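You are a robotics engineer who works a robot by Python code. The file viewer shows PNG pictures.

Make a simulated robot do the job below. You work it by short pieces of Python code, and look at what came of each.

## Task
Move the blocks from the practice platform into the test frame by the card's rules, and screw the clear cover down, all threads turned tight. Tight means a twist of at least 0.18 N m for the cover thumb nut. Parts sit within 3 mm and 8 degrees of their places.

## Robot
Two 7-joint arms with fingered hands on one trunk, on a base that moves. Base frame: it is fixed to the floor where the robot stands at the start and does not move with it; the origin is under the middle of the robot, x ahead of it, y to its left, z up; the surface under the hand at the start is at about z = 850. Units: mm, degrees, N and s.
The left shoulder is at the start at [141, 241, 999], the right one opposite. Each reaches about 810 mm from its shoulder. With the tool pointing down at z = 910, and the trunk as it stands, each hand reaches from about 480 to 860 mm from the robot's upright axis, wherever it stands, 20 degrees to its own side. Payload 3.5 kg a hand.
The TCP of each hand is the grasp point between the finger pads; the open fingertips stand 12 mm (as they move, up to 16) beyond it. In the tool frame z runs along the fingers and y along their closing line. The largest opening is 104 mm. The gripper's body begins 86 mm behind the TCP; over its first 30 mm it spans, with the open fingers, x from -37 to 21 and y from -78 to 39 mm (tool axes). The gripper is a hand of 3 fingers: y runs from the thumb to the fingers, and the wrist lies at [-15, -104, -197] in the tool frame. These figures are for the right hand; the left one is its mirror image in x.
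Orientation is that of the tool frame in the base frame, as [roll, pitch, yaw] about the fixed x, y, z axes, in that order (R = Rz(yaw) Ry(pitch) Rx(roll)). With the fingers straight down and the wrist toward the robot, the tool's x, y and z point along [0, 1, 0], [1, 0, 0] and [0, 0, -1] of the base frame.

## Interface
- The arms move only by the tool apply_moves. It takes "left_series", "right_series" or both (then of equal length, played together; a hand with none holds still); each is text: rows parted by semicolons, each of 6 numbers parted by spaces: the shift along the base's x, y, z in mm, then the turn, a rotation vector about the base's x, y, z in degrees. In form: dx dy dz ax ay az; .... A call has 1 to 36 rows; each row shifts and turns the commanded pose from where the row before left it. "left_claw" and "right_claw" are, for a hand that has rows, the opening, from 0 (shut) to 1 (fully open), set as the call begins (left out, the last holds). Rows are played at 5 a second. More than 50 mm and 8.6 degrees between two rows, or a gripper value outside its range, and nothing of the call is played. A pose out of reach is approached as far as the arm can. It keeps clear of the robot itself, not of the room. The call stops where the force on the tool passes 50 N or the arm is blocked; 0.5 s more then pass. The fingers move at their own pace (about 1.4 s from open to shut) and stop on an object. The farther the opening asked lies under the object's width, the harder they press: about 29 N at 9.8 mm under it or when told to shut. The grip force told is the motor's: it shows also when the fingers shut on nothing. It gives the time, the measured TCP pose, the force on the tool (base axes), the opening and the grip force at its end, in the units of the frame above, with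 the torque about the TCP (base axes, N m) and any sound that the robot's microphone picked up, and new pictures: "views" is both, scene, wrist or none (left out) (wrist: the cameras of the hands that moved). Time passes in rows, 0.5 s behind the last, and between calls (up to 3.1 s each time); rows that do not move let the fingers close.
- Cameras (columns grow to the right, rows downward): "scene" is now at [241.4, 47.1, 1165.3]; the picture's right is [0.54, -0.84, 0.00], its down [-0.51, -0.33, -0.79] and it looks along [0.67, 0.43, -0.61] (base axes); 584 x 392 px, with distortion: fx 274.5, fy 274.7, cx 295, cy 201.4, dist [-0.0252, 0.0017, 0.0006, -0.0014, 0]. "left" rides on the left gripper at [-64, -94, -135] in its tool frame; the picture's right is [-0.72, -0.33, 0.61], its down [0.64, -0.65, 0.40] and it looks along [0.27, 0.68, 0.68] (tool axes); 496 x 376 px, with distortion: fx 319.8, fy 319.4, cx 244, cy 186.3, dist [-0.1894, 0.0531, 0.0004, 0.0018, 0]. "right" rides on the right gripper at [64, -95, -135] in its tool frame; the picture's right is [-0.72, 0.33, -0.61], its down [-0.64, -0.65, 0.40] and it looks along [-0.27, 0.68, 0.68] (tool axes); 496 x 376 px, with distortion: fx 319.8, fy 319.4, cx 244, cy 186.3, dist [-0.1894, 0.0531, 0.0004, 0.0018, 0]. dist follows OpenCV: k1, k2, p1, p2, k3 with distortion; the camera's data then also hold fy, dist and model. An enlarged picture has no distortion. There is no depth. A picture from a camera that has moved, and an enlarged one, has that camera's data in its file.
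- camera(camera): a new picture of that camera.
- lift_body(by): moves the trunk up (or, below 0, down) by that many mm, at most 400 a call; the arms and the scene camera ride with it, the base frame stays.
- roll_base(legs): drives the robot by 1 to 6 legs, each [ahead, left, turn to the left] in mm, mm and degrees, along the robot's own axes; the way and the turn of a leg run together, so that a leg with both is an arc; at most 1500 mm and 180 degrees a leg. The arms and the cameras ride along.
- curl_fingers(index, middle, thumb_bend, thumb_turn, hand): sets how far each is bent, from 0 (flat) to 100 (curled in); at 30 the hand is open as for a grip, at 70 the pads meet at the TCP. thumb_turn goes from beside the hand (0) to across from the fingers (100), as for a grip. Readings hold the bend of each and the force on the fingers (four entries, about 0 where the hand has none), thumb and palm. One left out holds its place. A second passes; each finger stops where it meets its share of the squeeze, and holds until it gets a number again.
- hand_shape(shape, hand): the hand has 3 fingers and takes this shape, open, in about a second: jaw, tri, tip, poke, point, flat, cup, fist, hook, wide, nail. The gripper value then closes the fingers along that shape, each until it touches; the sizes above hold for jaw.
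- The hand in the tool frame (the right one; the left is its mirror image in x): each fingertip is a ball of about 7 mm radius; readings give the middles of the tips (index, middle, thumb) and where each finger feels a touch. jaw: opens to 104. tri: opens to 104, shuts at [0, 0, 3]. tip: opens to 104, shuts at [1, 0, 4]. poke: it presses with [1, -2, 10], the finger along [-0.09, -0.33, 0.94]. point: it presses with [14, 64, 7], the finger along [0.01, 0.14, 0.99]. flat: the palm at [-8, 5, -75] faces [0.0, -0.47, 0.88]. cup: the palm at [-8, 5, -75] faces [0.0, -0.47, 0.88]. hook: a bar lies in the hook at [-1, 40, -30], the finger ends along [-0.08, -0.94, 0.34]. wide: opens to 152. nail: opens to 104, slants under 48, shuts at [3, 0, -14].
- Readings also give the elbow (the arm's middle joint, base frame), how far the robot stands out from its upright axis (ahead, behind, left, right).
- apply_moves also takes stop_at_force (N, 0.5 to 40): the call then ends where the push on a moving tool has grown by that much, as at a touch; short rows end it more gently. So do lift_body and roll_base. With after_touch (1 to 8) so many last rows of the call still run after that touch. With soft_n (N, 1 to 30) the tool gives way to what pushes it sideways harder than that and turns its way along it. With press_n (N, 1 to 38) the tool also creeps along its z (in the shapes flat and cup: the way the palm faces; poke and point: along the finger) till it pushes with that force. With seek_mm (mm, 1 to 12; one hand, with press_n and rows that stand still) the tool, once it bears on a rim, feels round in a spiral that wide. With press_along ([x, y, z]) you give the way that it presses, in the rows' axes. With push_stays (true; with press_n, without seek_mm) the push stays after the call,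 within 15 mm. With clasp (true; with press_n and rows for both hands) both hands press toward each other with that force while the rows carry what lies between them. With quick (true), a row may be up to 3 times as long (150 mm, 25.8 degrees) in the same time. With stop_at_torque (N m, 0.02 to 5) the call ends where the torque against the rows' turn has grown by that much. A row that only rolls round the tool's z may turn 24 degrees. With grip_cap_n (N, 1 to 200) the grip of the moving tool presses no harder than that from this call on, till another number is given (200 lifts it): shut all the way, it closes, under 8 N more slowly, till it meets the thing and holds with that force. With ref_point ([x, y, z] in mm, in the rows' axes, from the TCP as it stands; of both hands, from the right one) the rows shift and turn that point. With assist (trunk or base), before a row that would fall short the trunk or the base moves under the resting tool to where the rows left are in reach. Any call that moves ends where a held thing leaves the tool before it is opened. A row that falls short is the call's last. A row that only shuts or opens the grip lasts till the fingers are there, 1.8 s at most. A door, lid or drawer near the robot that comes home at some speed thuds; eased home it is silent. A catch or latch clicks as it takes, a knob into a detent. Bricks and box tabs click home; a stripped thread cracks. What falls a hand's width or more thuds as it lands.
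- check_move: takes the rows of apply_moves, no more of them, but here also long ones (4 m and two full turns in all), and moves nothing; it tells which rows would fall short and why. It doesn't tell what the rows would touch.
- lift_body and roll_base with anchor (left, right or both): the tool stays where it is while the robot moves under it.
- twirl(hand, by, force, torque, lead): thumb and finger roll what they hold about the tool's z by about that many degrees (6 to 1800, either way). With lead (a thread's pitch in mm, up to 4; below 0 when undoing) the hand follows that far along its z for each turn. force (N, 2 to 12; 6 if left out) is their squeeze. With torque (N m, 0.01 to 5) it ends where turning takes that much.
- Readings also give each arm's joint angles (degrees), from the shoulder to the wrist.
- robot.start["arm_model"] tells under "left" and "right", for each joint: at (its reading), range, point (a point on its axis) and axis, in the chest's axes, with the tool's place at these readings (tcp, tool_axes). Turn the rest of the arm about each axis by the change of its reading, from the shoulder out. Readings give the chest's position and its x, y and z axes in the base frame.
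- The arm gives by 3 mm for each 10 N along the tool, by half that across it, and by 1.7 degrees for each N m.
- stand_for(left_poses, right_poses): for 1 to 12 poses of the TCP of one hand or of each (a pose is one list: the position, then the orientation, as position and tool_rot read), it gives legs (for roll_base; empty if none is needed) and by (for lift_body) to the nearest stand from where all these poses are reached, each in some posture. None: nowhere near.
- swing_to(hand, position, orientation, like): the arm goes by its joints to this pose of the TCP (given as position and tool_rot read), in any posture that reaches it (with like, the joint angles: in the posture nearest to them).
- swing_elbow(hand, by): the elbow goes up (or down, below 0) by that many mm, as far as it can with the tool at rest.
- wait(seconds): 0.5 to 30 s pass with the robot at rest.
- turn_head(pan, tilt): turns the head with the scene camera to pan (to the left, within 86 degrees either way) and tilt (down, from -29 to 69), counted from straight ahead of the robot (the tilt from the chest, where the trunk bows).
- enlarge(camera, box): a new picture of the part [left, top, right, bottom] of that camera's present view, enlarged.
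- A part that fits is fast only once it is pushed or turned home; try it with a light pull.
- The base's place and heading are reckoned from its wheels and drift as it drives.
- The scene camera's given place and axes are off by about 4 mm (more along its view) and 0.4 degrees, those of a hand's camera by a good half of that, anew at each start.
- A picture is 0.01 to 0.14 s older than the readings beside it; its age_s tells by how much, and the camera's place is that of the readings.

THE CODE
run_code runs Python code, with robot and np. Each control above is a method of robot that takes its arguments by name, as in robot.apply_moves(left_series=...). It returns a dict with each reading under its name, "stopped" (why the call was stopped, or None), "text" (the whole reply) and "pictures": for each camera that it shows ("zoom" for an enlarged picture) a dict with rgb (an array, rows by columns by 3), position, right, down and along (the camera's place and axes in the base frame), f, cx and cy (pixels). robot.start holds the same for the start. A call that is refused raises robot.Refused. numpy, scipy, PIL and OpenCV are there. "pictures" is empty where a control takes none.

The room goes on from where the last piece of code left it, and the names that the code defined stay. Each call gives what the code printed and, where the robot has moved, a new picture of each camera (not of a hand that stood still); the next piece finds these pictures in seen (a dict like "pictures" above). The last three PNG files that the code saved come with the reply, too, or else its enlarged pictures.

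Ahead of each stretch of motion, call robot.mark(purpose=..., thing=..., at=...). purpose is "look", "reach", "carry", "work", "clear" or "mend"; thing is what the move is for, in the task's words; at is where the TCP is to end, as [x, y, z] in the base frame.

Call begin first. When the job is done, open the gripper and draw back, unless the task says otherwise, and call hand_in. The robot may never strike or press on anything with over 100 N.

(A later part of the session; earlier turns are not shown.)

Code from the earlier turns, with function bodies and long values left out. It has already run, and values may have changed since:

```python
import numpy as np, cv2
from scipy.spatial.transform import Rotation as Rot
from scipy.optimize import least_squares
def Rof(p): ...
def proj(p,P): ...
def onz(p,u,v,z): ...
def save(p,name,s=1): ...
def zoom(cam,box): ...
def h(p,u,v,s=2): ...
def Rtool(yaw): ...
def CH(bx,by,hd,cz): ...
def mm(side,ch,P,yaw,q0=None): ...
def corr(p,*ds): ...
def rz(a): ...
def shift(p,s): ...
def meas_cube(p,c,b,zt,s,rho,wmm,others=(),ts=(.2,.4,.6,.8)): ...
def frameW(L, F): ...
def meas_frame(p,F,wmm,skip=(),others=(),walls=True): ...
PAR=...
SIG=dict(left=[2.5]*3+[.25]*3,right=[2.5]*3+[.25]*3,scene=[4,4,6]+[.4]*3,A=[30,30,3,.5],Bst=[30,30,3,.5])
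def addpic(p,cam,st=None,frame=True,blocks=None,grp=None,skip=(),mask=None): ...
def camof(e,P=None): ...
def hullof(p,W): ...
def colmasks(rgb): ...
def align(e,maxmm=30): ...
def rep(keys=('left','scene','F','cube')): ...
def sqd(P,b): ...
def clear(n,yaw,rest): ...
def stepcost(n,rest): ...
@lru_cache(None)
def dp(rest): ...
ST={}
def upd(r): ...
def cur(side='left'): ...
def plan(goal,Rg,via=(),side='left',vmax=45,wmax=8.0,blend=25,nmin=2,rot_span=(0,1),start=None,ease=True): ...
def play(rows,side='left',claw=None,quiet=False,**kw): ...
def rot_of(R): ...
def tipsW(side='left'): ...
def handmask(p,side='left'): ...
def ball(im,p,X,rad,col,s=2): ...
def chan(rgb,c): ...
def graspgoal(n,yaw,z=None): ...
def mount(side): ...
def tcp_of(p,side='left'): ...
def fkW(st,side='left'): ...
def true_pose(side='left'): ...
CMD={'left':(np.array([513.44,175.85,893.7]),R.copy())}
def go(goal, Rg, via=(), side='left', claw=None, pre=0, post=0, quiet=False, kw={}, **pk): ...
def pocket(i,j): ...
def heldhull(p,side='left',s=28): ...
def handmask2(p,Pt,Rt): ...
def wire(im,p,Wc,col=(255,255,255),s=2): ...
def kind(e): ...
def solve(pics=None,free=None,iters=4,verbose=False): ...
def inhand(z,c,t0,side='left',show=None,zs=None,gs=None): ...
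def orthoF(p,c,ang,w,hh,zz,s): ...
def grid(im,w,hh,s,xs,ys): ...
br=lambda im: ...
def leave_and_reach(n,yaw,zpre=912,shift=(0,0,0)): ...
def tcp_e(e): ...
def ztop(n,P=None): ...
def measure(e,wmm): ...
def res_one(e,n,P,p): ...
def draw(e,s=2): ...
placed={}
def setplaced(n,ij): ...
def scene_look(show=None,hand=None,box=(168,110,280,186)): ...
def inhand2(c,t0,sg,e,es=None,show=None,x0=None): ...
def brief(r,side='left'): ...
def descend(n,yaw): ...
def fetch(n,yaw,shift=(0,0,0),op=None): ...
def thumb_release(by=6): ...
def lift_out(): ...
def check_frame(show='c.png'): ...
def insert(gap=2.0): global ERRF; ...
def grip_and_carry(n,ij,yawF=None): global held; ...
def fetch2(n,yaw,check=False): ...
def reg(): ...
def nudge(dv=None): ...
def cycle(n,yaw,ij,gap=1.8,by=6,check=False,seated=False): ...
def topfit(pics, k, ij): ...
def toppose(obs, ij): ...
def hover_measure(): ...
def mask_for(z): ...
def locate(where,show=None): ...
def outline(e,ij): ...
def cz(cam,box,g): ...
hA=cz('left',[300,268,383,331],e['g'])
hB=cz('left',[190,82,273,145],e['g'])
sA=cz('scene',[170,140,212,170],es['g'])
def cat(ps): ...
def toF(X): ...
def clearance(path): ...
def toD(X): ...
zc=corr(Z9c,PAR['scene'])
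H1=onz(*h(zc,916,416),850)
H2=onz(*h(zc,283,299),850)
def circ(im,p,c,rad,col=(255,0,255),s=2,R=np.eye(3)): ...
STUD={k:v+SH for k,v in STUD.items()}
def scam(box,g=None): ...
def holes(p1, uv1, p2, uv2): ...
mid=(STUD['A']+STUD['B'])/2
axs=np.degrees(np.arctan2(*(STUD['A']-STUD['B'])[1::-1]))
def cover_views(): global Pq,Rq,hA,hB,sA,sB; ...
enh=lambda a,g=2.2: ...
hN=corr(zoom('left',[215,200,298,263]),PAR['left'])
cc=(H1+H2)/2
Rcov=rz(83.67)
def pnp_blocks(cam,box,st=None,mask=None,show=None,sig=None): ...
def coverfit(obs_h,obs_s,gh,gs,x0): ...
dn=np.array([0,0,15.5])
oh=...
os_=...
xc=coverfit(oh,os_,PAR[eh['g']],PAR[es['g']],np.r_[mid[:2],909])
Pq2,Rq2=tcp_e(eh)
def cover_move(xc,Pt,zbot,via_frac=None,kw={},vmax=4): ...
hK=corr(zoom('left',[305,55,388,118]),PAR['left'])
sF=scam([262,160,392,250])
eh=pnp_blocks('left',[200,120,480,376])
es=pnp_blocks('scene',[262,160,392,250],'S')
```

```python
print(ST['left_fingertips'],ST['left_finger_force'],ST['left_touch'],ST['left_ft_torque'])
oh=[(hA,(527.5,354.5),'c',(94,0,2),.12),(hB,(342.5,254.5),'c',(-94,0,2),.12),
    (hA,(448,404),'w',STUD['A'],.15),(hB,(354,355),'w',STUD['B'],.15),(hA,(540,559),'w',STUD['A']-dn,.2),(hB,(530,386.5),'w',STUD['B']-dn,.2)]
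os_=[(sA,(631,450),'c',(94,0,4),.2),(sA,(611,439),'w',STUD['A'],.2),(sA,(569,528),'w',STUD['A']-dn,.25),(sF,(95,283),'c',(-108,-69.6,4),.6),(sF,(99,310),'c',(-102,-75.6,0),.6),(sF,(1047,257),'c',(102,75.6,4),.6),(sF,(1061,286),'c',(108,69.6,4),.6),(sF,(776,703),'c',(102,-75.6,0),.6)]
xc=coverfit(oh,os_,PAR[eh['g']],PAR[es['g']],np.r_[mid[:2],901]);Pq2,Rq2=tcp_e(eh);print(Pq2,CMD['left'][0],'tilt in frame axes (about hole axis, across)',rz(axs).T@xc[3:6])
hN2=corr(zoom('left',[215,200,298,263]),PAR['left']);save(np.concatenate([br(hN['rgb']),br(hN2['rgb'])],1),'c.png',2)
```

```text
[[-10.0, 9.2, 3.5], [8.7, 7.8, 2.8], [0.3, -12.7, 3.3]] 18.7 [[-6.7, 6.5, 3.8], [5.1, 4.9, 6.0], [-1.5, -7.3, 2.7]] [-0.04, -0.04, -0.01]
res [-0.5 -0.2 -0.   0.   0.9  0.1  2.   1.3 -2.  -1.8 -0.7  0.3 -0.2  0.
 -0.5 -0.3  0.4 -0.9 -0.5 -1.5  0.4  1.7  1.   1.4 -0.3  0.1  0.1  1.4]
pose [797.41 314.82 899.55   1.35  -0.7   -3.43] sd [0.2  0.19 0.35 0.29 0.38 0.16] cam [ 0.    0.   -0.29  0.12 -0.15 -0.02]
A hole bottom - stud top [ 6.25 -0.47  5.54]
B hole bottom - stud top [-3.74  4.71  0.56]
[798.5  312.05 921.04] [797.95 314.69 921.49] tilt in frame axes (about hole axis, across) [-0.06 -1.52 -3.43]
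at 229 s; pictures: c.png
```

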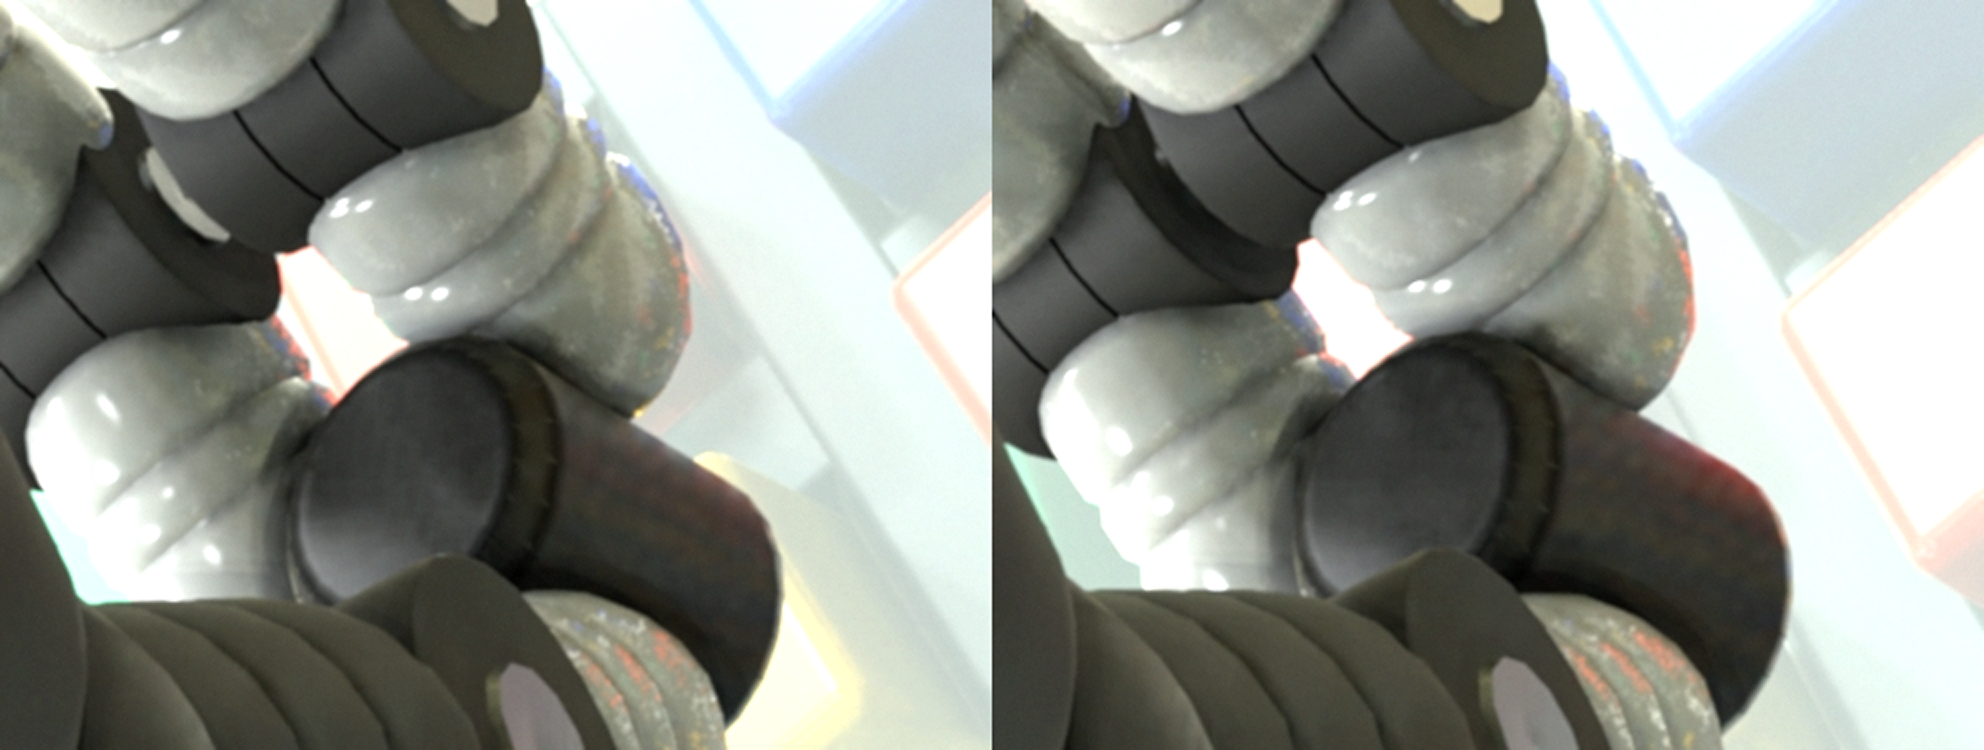

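```python
r=cover_move(xc,Pq2,900.5,vmax=2)
cover_views();save(enh(sA['rgb'],1.6),'b.png',1);sF=scam([262,160,392,250]);save(enh(sF['rgb'],1.6),'c.png',2)
eh=pnp_blocks('left',[200,120,480,376]);es=pnp_blocks('scene',[262,160,392,250],'S');print(ST['left_finger forces'],ST['left_fingertips'],ST['left_finger_force'])
```

```text
d [-0.84 -1.54  0.99]
time 230.6 | position [796.3, 314.5, 922.9] | tool_rot [176.6, -0.5, -114.0] | force [0.4, 0.4, -1.8] | gripper_width 8.1
left corr [-0.08 -1.76 -0.79] [ 0.06 -0.01 -0.02] [0.34 0.32 0.23] 85 0.12
scene corr [ 0.13 -0.29 -0.21] [ 0.03  0.02 -0.04] [0.95 0.97 1.05] 58 0.13
[14.2, 10.9, 0.0, 0.1, 15.0, 0.1] [[-8.7, 10.4, 3.7], [8.7, 7.8, 2.8], [0.6, -11.9, 1.8]] 17.7
at 231 s; pictures: scene, left, a.png, b.png, c.png
```

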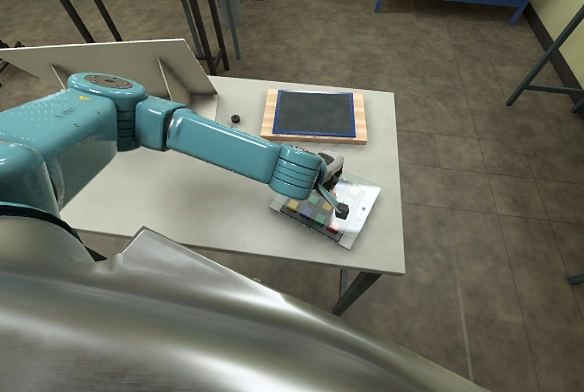

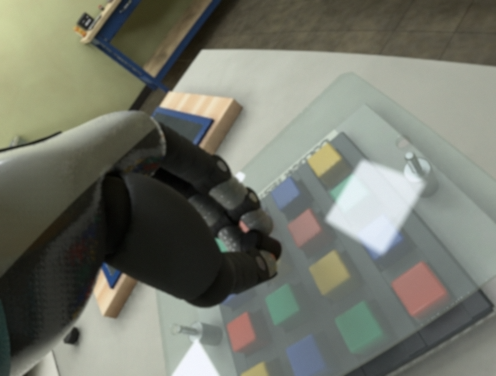

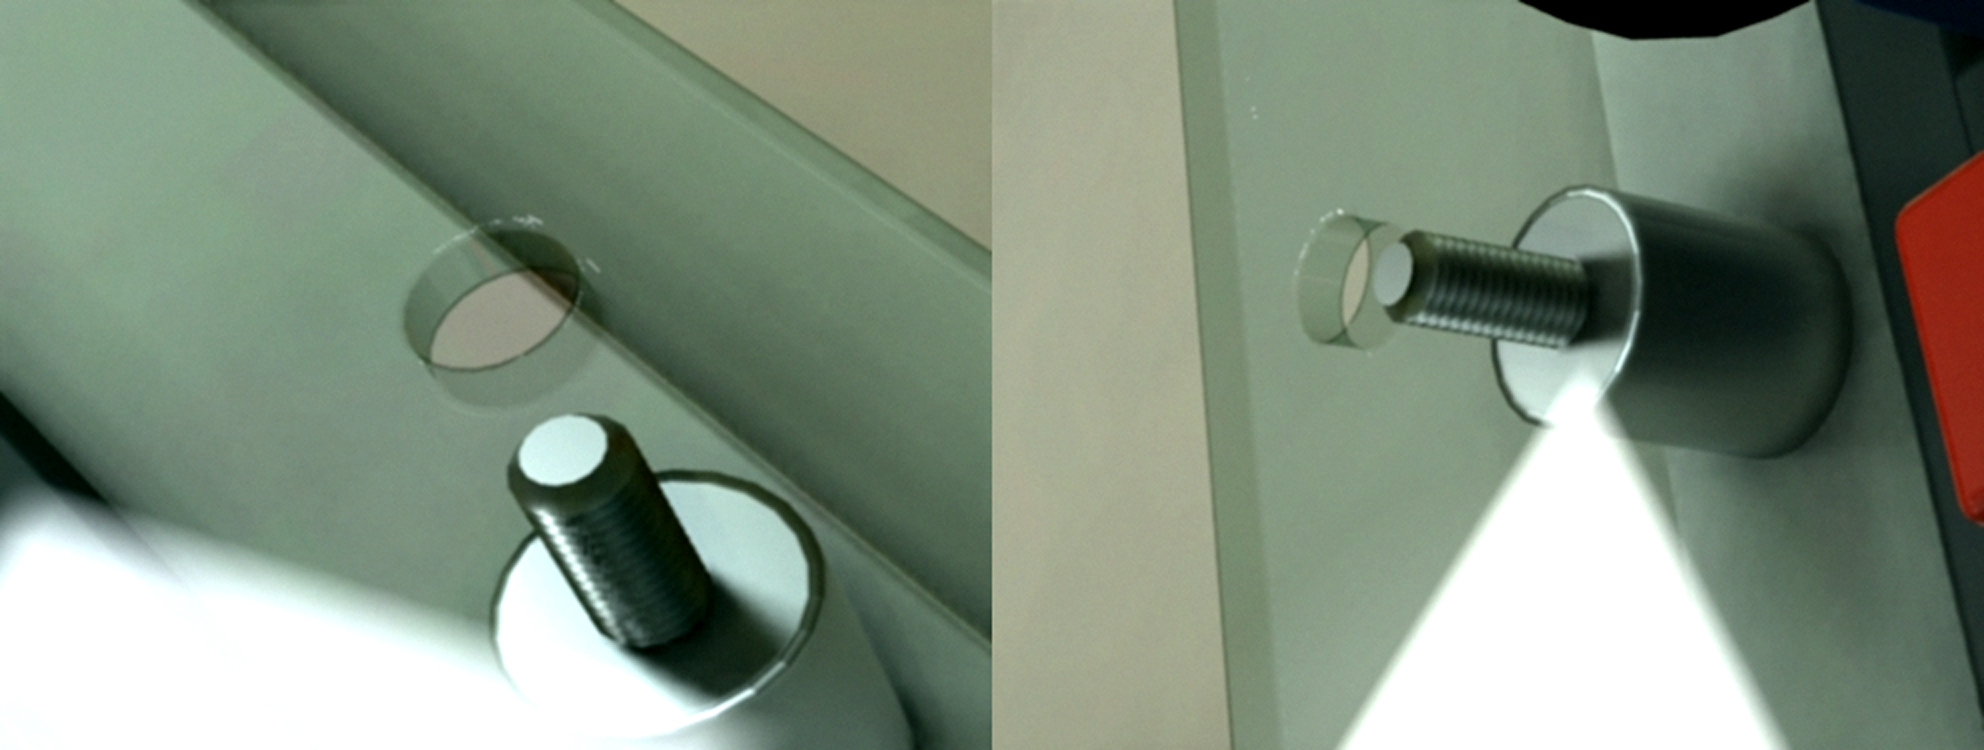

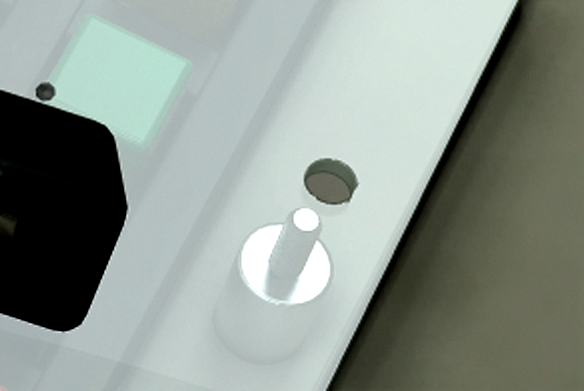

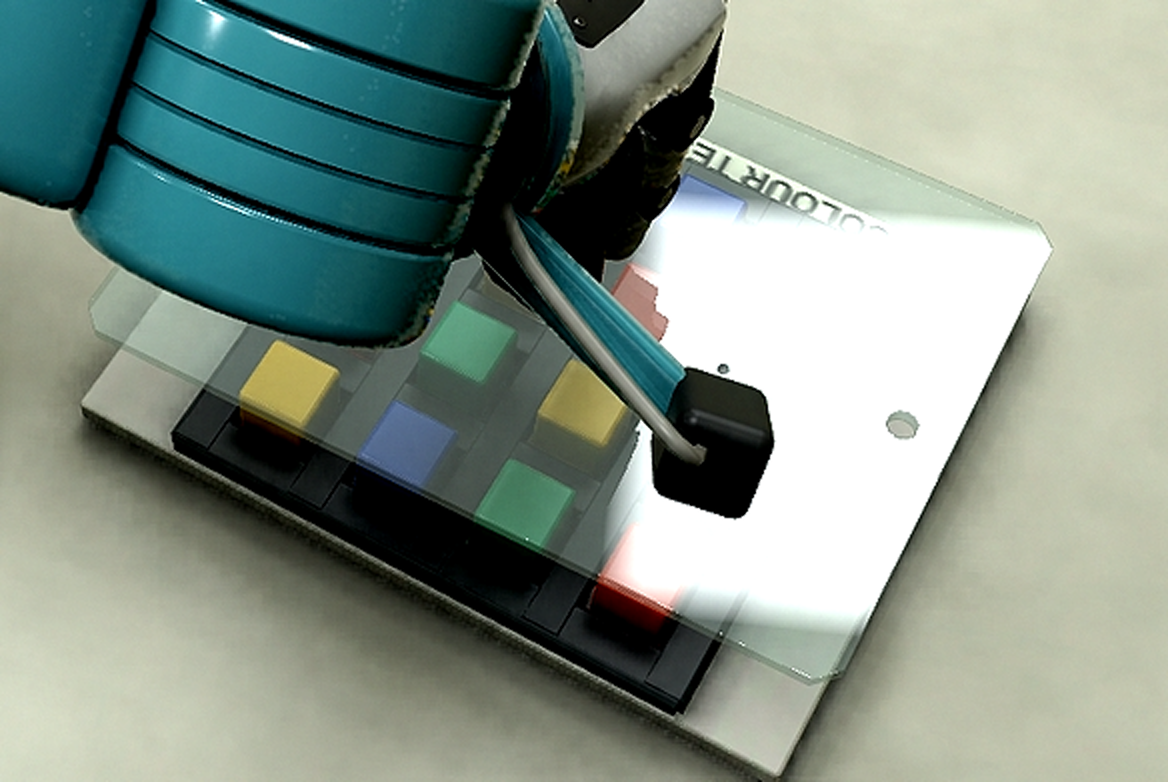

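```python
oh=[(hA,(504.5,320),'c',(94,0,2),.12),(hB,(363.5,281),'c',(-94,0,2),.12),
    (hA,(562,450),'w',STUD['A'],.15),(hB,(401,274),'w',STUD['B'],.15),(hA,(658,603),'w',STUD['A']-dn,.25),(hB,(575,310),'w',STUD['B']-dn,.25)]
os_=[(sA,(662.5,362.5),'c',(94,0,4),.2),(sA,(611,439),'w',STUD['A'],.2),(sA,(569,528),'w',STUD['A']-dn,.25),(sF,(89,308),'c',(-108,-69.6,4),.6),(sF,(98,335),'c',(-102,-75.6,0),.6),(sF,(1038,222),'c',(102,75.6,4),.6),(sF,(1052,247),'c',(108,69.6,4),.6),(sF,(811,683),'c',(102,-75.6,0),.6)]
xc=coverfit(oh,os_,PAR[eh['g']],PAR[es['g']],np.r_[mid[:2],901]);Pq2,Rq2=tcp_e(eh);print(Pq2,CMD['left'][0],'tilt in frame axes (about hole axis, across)',rz(axs).T@xc[3:6])
hN3=corr(zoom('left',[215,200,298,263]),PAR['left']);save(np.concatenate([br(hN2['rgb']),br(hN3['rgb'])],1),'c.png',2)
```

```text
res [-0.4 -0.2  0.   0.1  0.5  0.4  1.9  1.2 -1.8 -1.1 -0.8 -1.  -0.  -0.
 -0.5 -0.1  0.4 -0.7  0.3 -1.6  0.1  1.5  0.2  0.4 -0.1  0.6 -0.1  1.5]
pose [796.52 313.96 901.4    1.1   -0.42   1.14] sd [0.23 0.2  0.37 0.29 0.39 0.17] cam [-0.24  0.05 -0.76  0.11 -0.12 -0.15]
A hole bottom - stud top [-1.35  2.03  6.83]
B hole bottom - stud top [2.07 0.49 2.97]
[797.8  311.84 922.88] [797.11 313.16 922.48] tilt in frame axes (about hole axis, across) [ 0.09 -1.18  1.14]
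at 231 s; pictures: c.png
```

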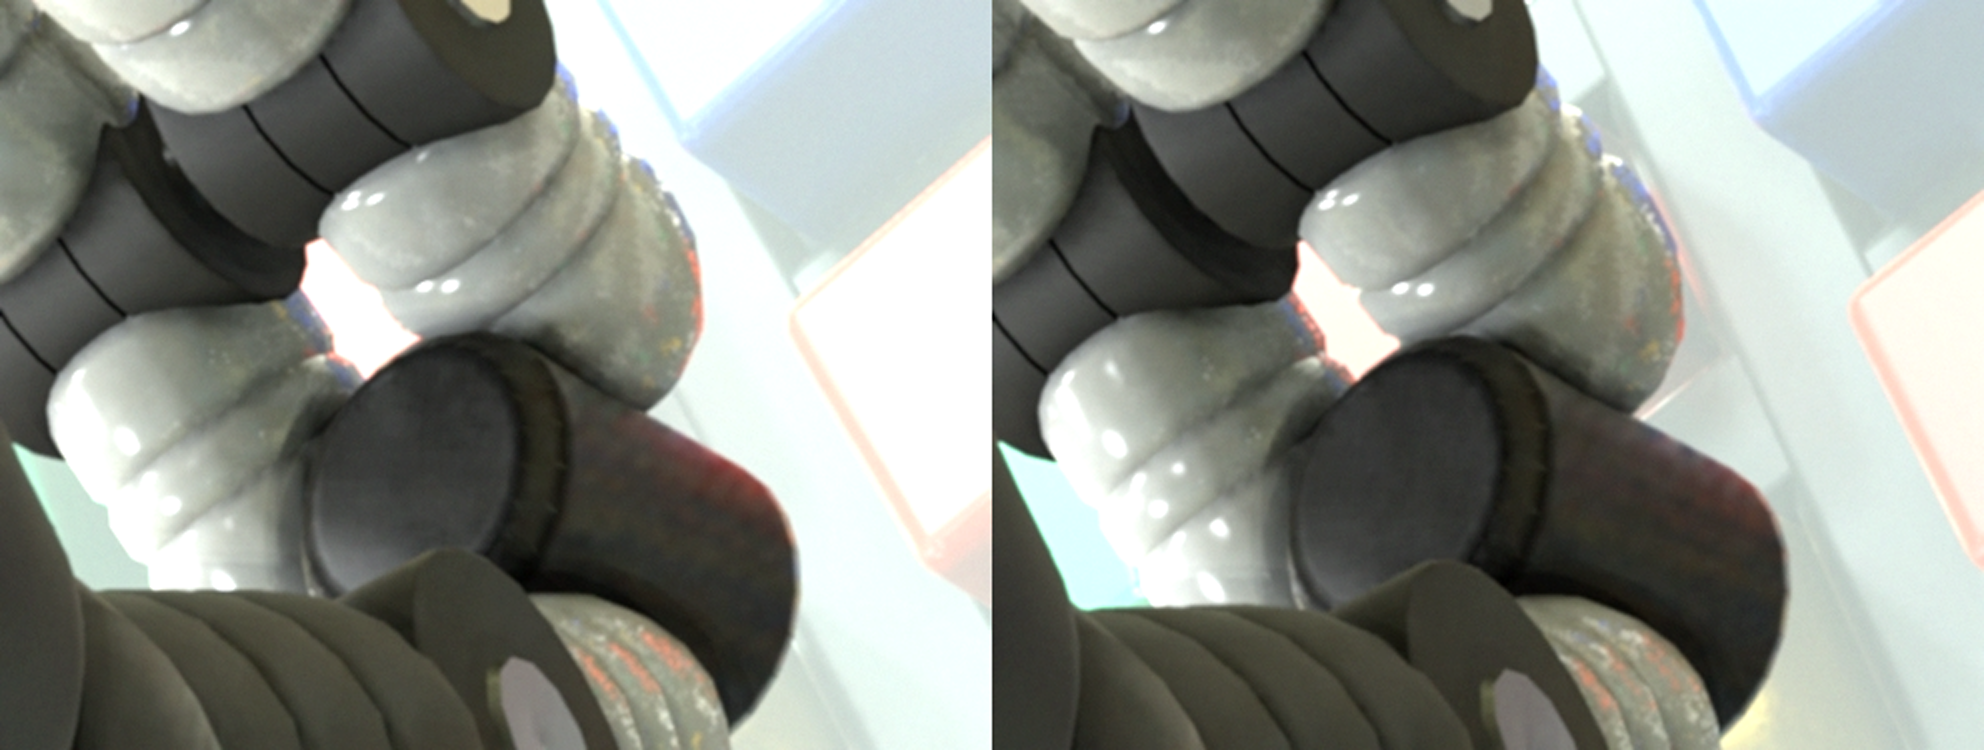

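```python
xk=xc.copy();xk[3:5]*=.3
r=cover_move(xk,Pq2,891.3,via_frac=.1,vmax=3.2,kw=dict(stop_at_force=5))
cover_views();save(enh(sA['rgb'],1.6),'b.png',1);print(ST['left_finger forces'],ST['left_fingertips'],ST['left_ft_torque'],Pq)
```

```text
d [ -0.36  -1.16 -10.09]
time 232.0 | position [796.3, 312.9, 913.6] | tool_rot [176.3, -0.8, -115.4] | force [-0.2, 2.3, -1.3] | gripper_width 7.5
[14.9, 8.7, 0.0, 0.0, 14.9, 0.0] [[-7.8, 10.0, 4.2], [9.7, 7.0, 3.7], [0.9, -12.7, 1.8]] [-0.02, 0.0, -0.05] [795.72 312.35 913.23]
at 232 s; pictures: scene, left, a.png, b.png
```

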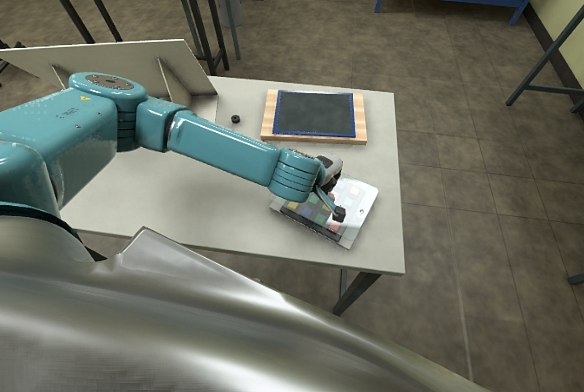

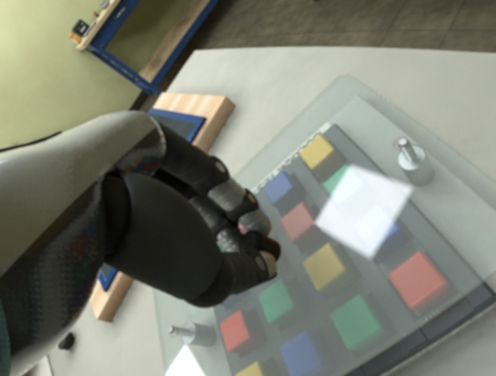

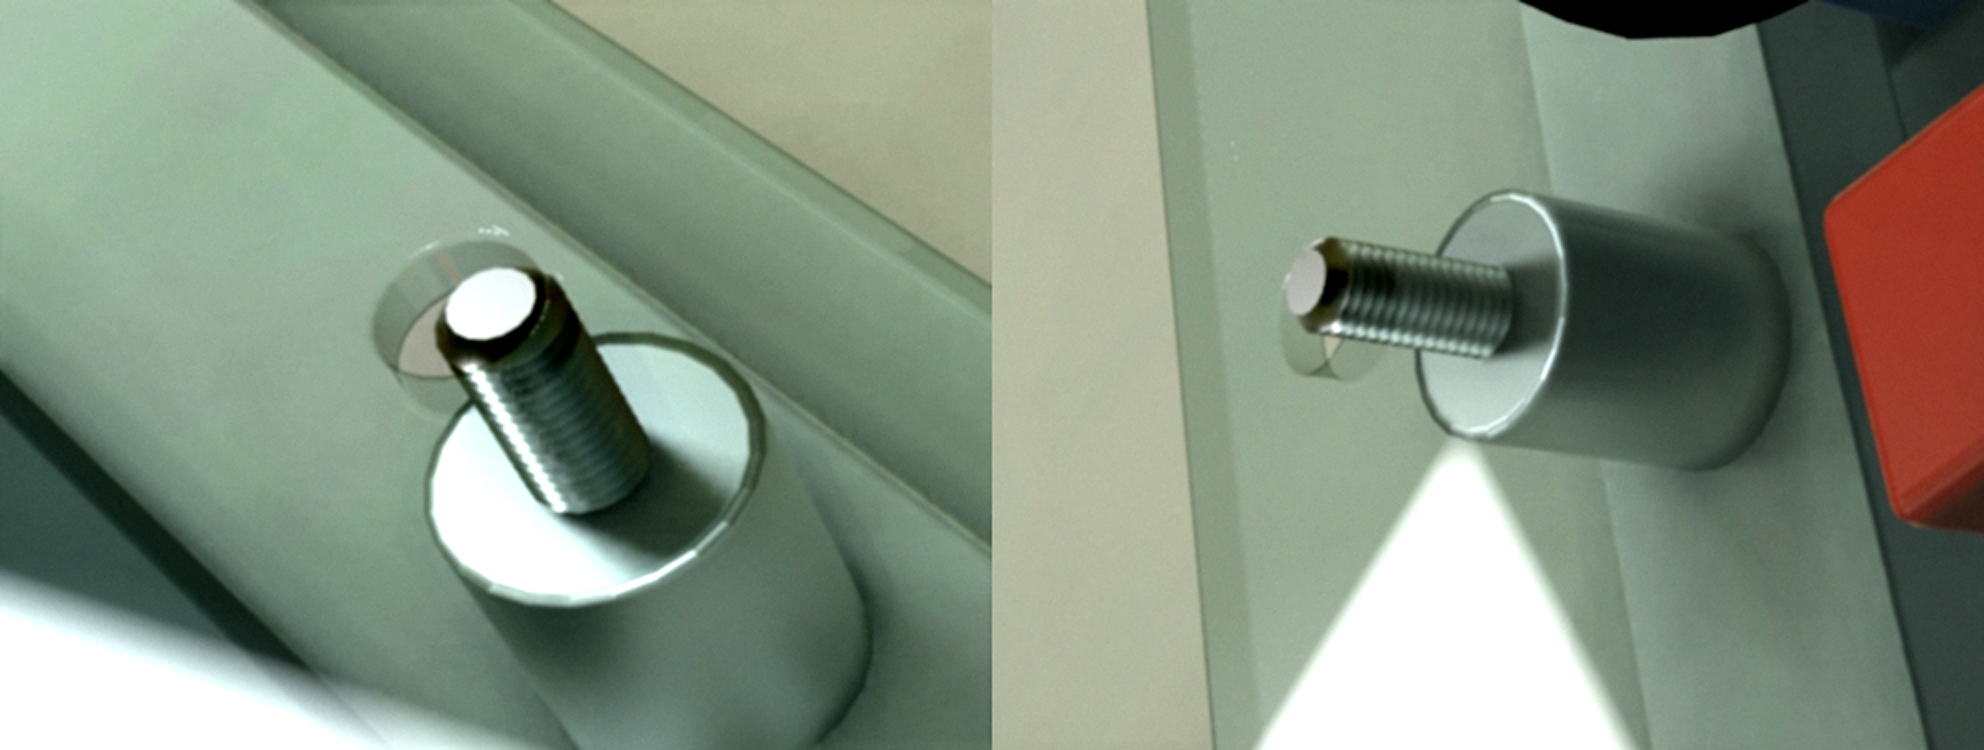

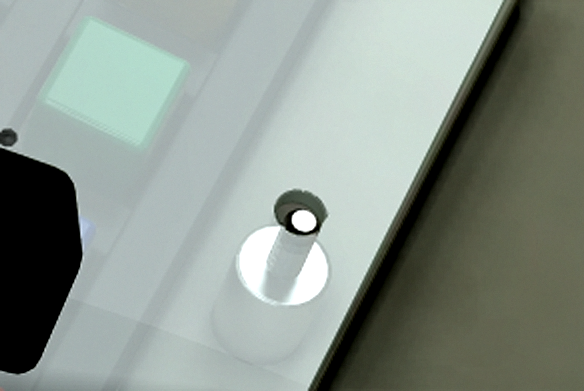

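```python
C0,Rc=CMD['left']
r=go(C0+[0,.8,-11.5],Rc,via=[C0+[0,.8,-2]],blend=1,vmax=3.5,kw=dict(stop_at_force=7))
cover_views();save(enh(sA['rgb'],1.6),'b.png',1);print(ST['left_finger forces'],ST['left_fingertips'],ST['left_ft_torque'],Pq)
```

```text
time 233.4 | position [795.5, 311.7, 901.3] | tool_rot [176.3, -0.9, -115.4] | force [0.1, 0.7, -1.2] | gripper_width 7.4
[14.6, 8.7, 0.0, 0.0, 15.3, 0.0] [[-7.8, 10.0, 4.2], [9.7, 7.0, 3.7], [0.9, -12.7, 1.8]] [-0.01, 0.03, -0.05] [797.16 311.93 900.39]
at 233 s; pictures: scene, left, a.png, b.png
```

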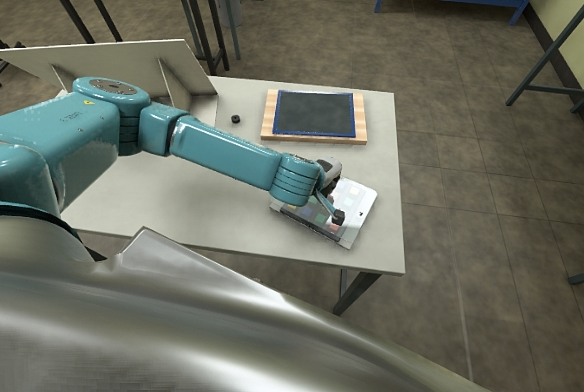

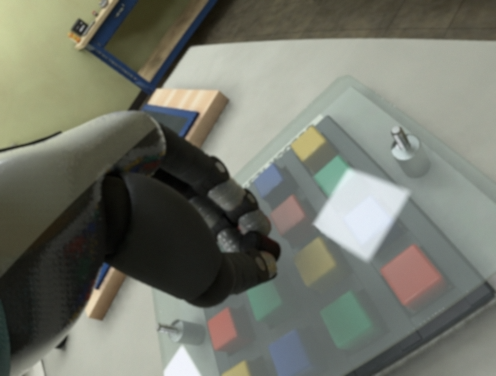

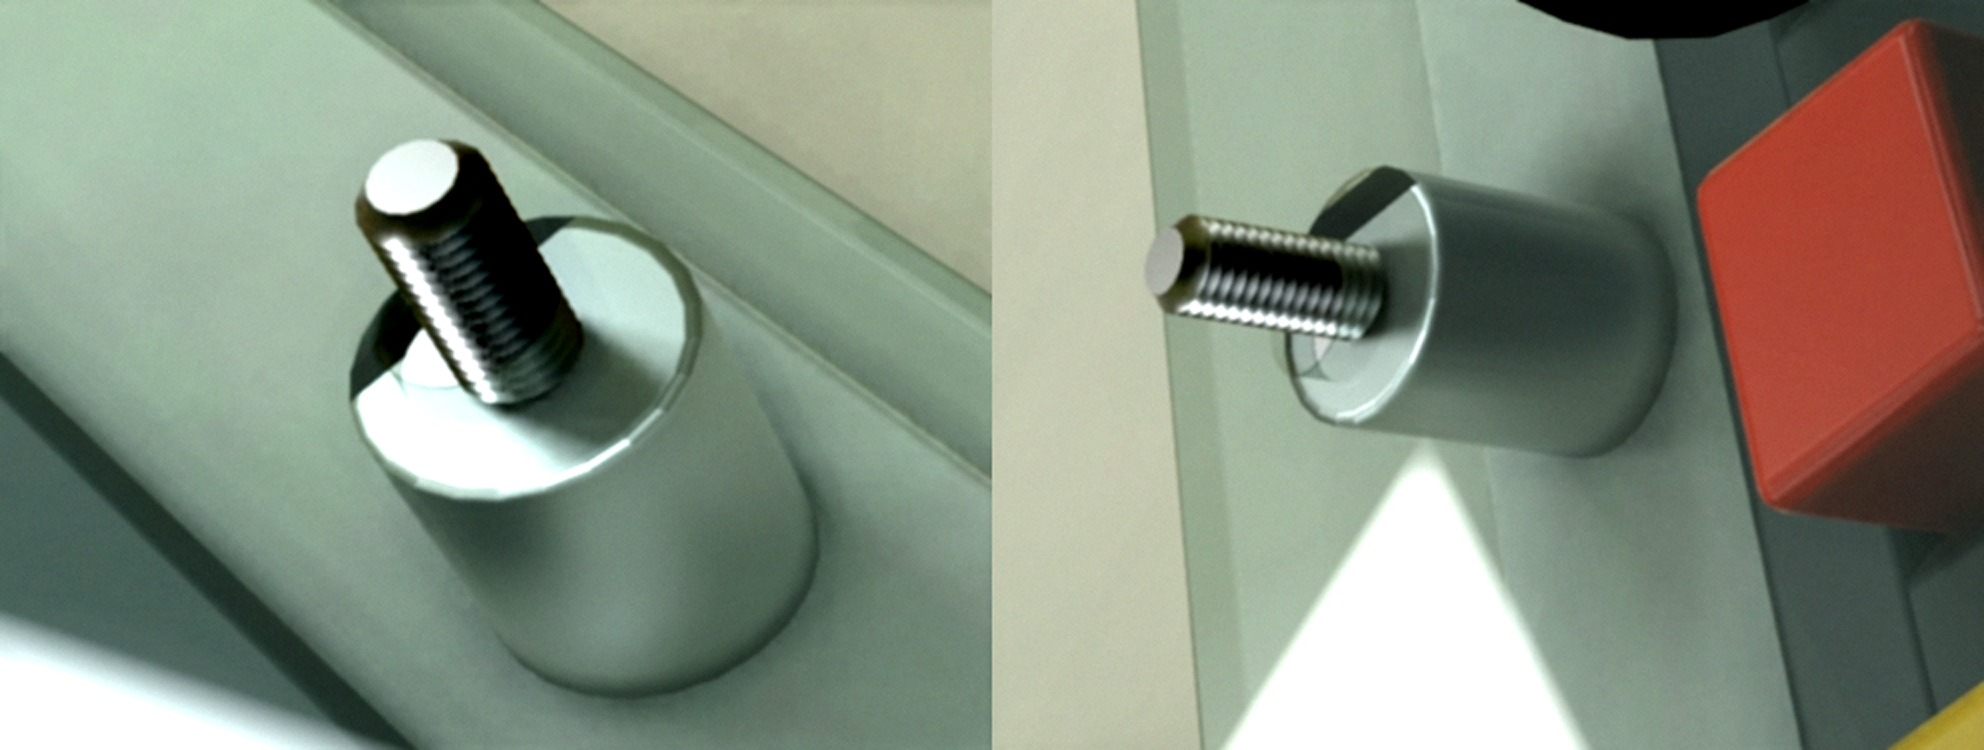

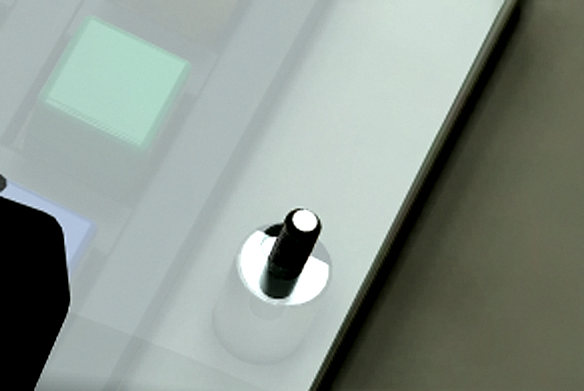

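```python
import inspect
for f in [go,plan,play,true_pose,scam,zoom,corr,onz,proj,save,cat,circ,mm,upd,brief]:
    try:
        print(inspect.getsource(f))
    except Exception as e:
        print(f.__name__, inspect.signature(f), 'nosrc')
print(CMD['left'])
print(ST.keys())
a=robot.camera(camera='scene'); b=robot.camera(camera='left')
print(a['text'])
save(a['pictures']['scene']['rgb'],'s0.png',2)
save(b['pictures']['left']['rgb'],'l0.png',2)
```

```text
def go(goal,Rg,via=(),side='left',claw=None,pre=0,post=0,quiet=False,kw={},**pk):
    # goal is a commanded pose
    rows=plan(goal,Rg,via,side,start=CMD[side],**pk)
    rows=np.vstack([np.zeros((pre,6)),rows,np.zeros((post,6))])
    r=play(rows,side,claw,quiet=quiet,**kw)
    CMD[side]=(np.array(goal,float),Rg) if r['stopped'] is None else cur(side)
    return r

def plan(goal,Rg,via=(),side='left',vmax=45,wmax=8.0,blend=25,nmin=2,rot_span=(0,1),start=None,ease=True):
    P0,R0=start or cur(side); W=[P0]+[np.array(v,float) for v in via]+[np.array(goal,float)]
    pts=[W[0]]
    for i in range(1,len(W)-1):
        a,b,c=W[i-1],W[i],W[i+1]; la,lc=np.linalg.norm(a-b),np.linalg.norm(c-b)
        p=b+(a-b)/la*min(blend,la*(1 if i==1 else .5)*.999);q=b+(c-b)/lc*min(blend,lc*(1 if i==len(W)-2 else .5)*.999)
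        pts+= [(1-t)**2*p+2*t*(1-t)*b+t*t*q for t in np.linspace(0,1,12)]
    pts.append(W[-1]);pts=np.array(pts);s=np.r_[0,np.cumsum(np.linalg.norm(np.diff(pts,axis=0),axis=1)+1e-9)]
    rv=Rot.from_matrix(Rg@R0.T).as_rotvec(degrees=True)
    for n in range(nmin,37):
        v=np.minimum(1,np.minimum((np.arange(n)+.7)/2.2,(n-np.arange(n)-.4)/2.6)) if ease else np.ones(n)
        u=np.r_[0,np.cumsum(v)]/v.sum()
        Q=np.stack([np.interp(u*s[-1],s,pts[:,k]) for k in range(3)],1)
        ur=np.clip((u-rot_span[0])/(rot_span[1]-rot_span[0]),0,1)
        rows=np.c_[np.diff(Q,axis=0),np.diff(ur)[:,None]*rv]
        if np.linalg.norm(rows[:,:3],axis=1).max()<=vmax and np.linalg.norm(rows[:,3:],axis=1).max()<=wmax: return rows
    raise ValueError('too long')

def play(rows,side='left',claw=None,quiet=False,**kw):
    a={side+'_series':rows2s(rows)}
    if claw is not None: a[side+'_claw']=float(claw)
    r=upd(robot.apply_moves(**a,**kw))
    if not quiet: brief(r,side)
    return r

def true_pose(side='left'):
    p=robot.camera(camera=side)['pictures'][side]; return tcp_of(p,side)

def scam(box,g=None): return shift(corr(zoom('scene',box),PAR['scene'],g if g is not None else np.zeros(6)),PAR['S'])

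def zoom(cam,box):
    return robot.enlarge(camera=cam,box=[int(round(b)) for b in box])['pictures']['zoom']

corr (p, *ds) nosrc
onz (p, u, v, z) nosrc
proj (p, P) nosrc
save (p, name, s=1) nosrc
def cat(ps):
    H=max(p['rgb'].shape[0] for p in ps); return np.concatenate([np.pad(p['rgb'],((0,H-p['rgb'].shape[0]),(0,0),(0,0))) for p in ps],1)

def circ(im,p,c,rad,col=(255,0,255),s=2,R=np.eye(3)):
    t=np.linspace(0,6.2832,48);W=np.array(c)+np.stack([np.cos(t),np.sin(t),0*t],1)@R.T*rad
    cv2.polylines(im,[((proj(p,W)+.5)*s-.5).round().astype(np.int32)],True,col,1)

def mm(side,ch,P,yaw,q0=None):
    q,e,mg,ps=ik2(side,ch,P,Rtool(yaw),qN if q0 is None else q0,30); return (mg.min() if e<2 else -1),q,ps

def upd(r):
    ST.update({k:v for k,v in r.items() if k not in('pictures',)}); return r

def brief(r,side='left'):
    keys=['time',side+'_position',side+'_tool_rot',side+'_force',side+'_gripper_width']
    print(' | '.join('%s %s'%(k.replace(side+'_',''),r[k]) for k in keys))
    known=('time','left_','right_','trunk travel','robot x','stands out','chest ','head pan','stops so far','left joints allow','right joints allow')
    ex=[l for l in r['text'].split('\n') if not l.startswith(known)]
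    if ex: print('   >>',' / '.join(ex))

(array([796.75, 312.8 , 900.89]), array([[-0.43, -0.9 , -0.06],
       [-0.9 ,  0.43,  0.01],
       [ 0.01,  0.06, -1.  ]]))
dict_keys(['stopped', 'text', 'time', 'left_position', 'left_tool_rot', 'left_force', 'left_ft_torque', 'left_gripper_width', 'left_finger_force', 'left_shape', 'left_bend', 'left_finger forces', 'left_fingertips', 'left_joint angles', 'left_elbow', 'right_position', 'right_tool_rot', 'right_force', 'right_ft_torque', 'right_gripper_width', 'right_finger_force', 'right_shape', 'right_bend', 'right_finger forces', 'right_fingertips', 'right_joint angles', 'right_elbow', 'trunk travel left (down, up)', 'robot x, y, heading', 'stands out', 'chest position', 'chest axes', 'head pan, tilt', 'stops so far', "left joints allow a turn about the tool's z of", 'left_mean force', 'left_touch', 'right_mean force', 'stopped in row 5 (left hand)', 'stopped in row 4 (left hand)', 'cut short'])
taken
at 233 s; pictures: s0.png, l0.png
```

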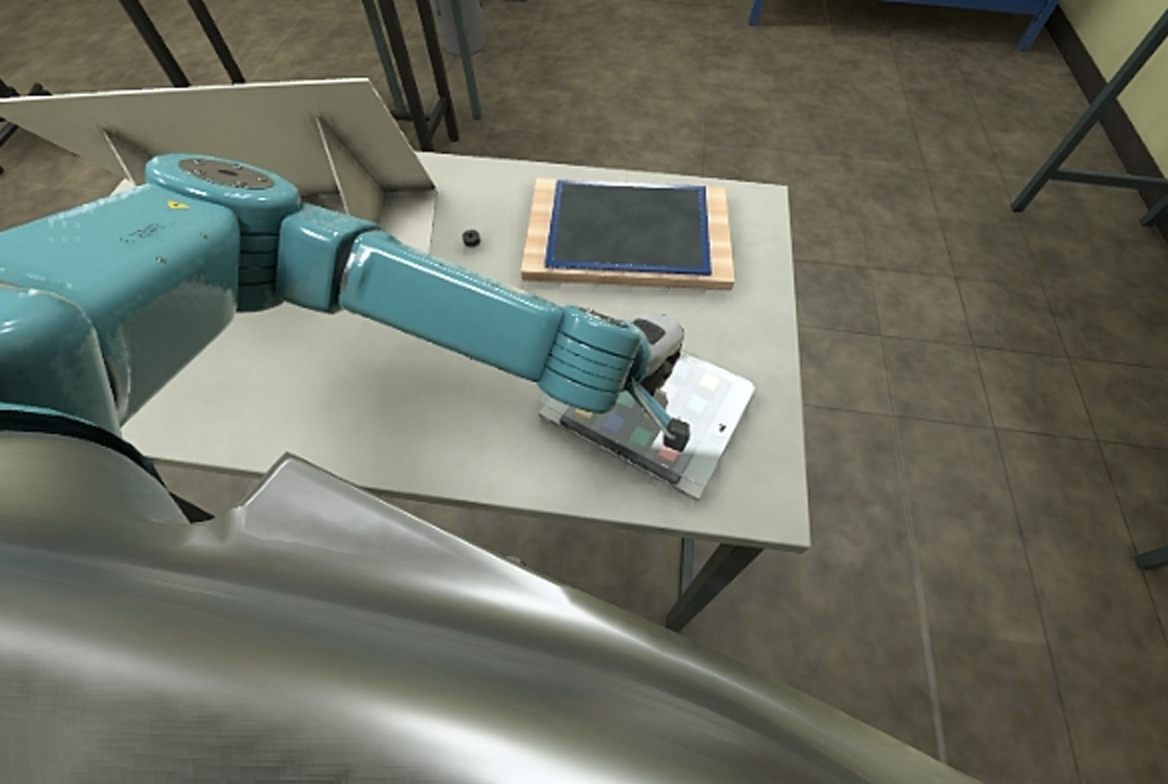

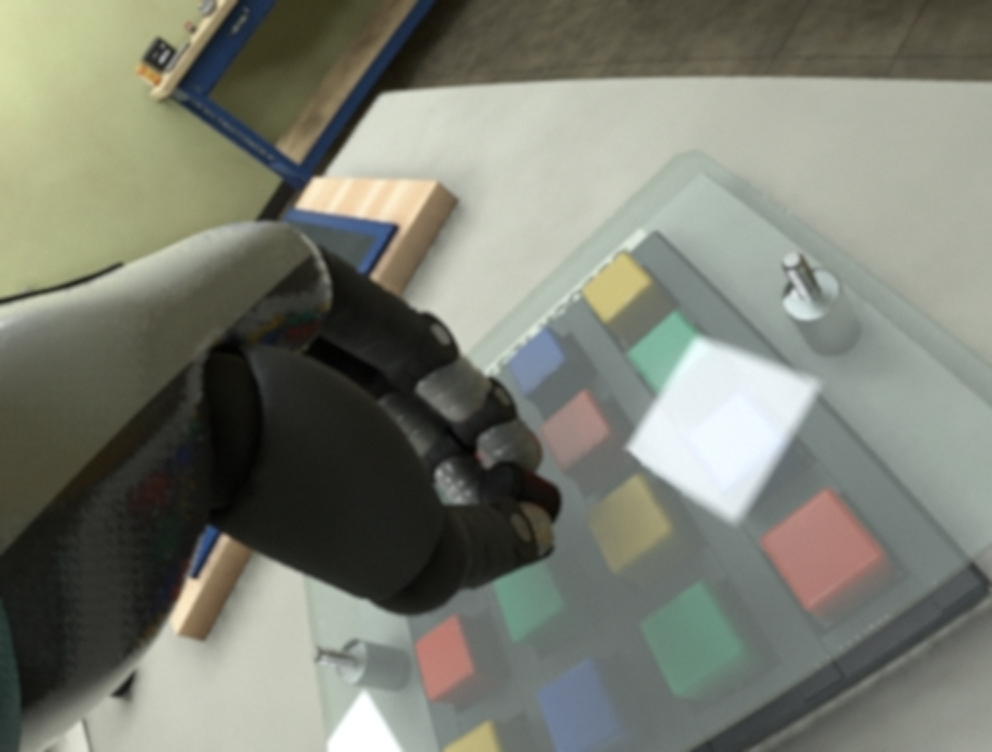

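```python
print(ST['text'])
z=scam([215,100,255,132]); save(z,'z1.png',1)
z2=scam([262,165,392,255]); save(z2,'z2.png',1)
z3=zoom('left',[370,110,440,190]); save(z3,'z3.png',1)
print(z['rgb'].shape, {k:z[k] for k in z if k!='rgb'})
```

```text
time: 233.4
left_position: [795.5, 311.7, 901.3]
left_tool_rot: [176.3, -0.9, -115.4]
left_force: [0.1, 0.7, -1.2]
left_ft_torque: [-0.01, 0.03, -0.05]
left_gripper_width: 7.4
left_finger_force: 18.3
left_shape: tri
left_bend: [68.0, 70.0, 65.0, 100.0]
left_finger forces: [14.6, 8.7, 0.0, 0.0, 15.3, 0.0]
left_fingertips: [[-7.8, 10.0, 4.2], [9.7, 7.0, 3.7], [0.9, -12.7, 1.8]]
left_touch: [[-5.3, 7.6, 3.9], [5.8, 5.4, 4.7], [0.2, -6.8, 3.2]]
left_joint angles: [62.0, 36.2, -96.9, 114.5, 14.0, -74.0, 87.6]
left_elbow: [860.1, -15.7, 1159.8]
right_position: [979.4, 753.7, 1487.1]
right_tool_rot: [179.9, -0.4, -109.7]
right_force: [0.4, 0.1, 0.2]
right_ft_torque: [-0.01, -0.01, -0.01]
right_gripper_width: 104.0
right_finger_force: 0.2
right_shape: jaw
right_bend: [30.0, 30.0, 30.0, 97.0]
right_finger forces: [0.1, 0.0, 0.0, 0.0, 0.0, 0.0]
right_fingertips: [[5.9, 58.1, 2.6], [-11.6, 59.4, 4.9], [-0.1, -58.7, 1.9]]
right_joint angles: [136.3, 53.9, -69.3, 79.1, 88.8, -115.3, 25.9]
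right_elbow: [1221.8, 772.7, 1445.4]
left joints allow a turn about the tool's z of: [70.0, -100.0]
trunk travel left (down, up): [-397.0, 357.0]
robot x, y, heading: [1238.0, 268.9, 160.4]
stands out: [482.0, 240.0, 458.0, 537.0]
chest position: [1216.6, 275.5, 1304.3]
chest axes: [[-0.9401, 0.335, -0.0626], [-0.3357, -0.942, 0.0001], [-0.0589, 0.0211, 0.998]]
head pan, tilt: [25.0, 60.0]
stops so far: 1
(391, 584, 3) {'position': array([1137.76,  274.45, 1443.28]), 'right': array([-0.09,  1.  , -0.  ]), 'down': array([ 0.86,  0.08, -0.5 ]), 'along': array([-0.5 , -0.05, -0.87]), 'f': 3319.7, 'cx': 1019.6, 'cy': 1232.2, 'age_s': 0.035}
at 233 s; pictures: z1.png, z2.png, z3.png
```

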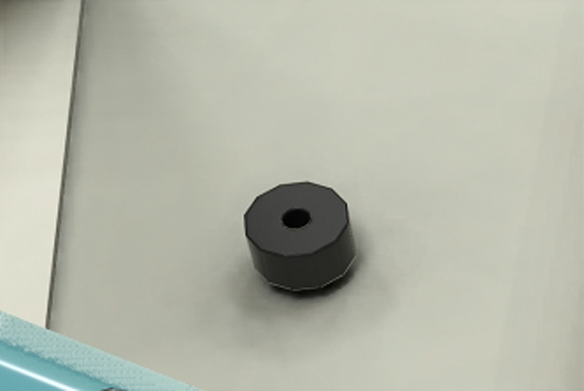

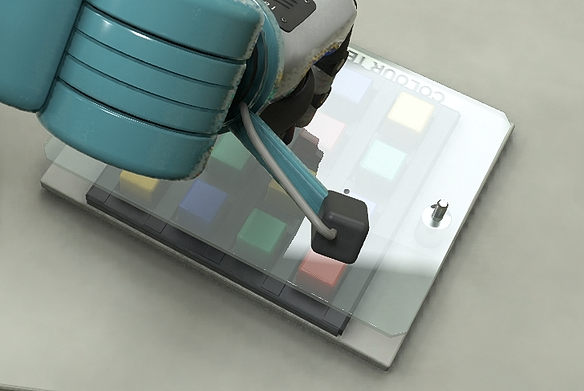

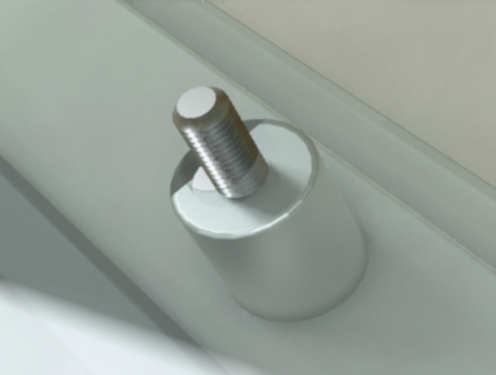

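```python
print(onz(z,295.5,218,866), onz(z,295.5,218,865))
for u,v in [(244,218),(348,204),(309,182),(283,254),(347,228),(246,238)]:
    print(onz(z,u,v,866))
for yw in [130,145,160,175,190,205,220]:
    print(yw, [round(float(mm('left',CH(1238,269,160.4,1304.5),np.array(P),yw)[0]),1) for P in [(538,41,864),(836.4,397.7,900),(755.9,227.7,900),(838,-360,864)]])
for yw in [40,55,70,85,100,115]:
    print(yw, [round(float(mm('left',CH(1238,269,160.4,1304.5),np.array(P),yw)[0]),1) for P in [(538,41,864),(836.4,397.7,900),(755.9,227.7,900),(838,-360,864)]])
print(Rtool(160)); print(CMD['left'][1])
am=robot.start['arm_model']['left']; print(am)
```

```text
[538.22  41.38 866.  ] [537.18  40.97 865.  ]
[539.38  28.88 866.  ]
[532.31  53.19 866.  ]
[525.7   42.19 866.  ]
[550.53  40.82 866.  ]
[540.42  54.54 866.  ]
[546.03  30.78 866.  ]
130 [-1.0, 38.0, 33.3, -1.0]
145 [38.3, 36.6, 30.0, 15.9]
160 [49.8, 26.1, 28.7, 37.8]
175 [55.7, 16.3, 29.3, -1.0]
190 [57.6, 7.8, 20.0, -1.0]
205 [55.2, 1.1, 9.9, 2.5]
220 [47.0, -1.0, 1.6, 16.7]
40 [-1.0, 38.9, 34.7, -1.0]
55 [-1.0, 44.1, 43.6, -1.0]
70 [-1.0, 48.1, 53.5, -1.0]
85 [-1.0, 50.1, 51.3, -1.0]
100 [-1.0, 44.3, 44.3, -1.0]
115 [-1.0, 40.2, 38.2, -1.0]
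[[-0.34 -0.94 -0.  ]
 [-0.94  0.34  0.  ]
 [ 0.    0.   -1.  ]]
[[-0.43 -0.9  -0.06]
 [-0.9   0.43  0.01]
 [ 0.01  0.06 -1.  ]]
{'at': [38.39, 111.76, 42.05, 91.86, 112.72, -110.07, 17.25], 'range': [[-66.0, 170.0], [-23.0, 147.0], [-147.0, 147.0], [2.0, 144.0], [-164.0, 164.0], [-115.0, 115.0], [-172.0, 172.0]], 'point': [[20.0, 173.5, 0.0], [20.0, 240.5, 0.0], [-0.8, 324.6, 26.3], [-43.8, 513.5, 114.9], [-32.1, 515.1, 207.7], [6.3, 462.5, 385.5], [52.4, 462.5, 355.4]], 'axis': [[0.0, -1.0, 0.0], [0.7838, 0.0, 0.621], [0.2302, -0.9288, -0.2905], [0.9532, 0.2753, -0.1247], [-0.2032, 0.2783, -0.9388], [-0.1617, -0.9551, -0.2481], [-0.8373, -0.0002, 0.5467]], 'slides': [False, False, False, False, False, False, False], 'tcp': [171.6, 447.4, 235.4], 'tool_axes': [[-0.0004, 1.0, -0.0001], [0.9405, 0.0004, 0.3397], [0.3397, 0.0, -0.9405]]}
at 233 s; pictures: none, as the robot has not moved
```

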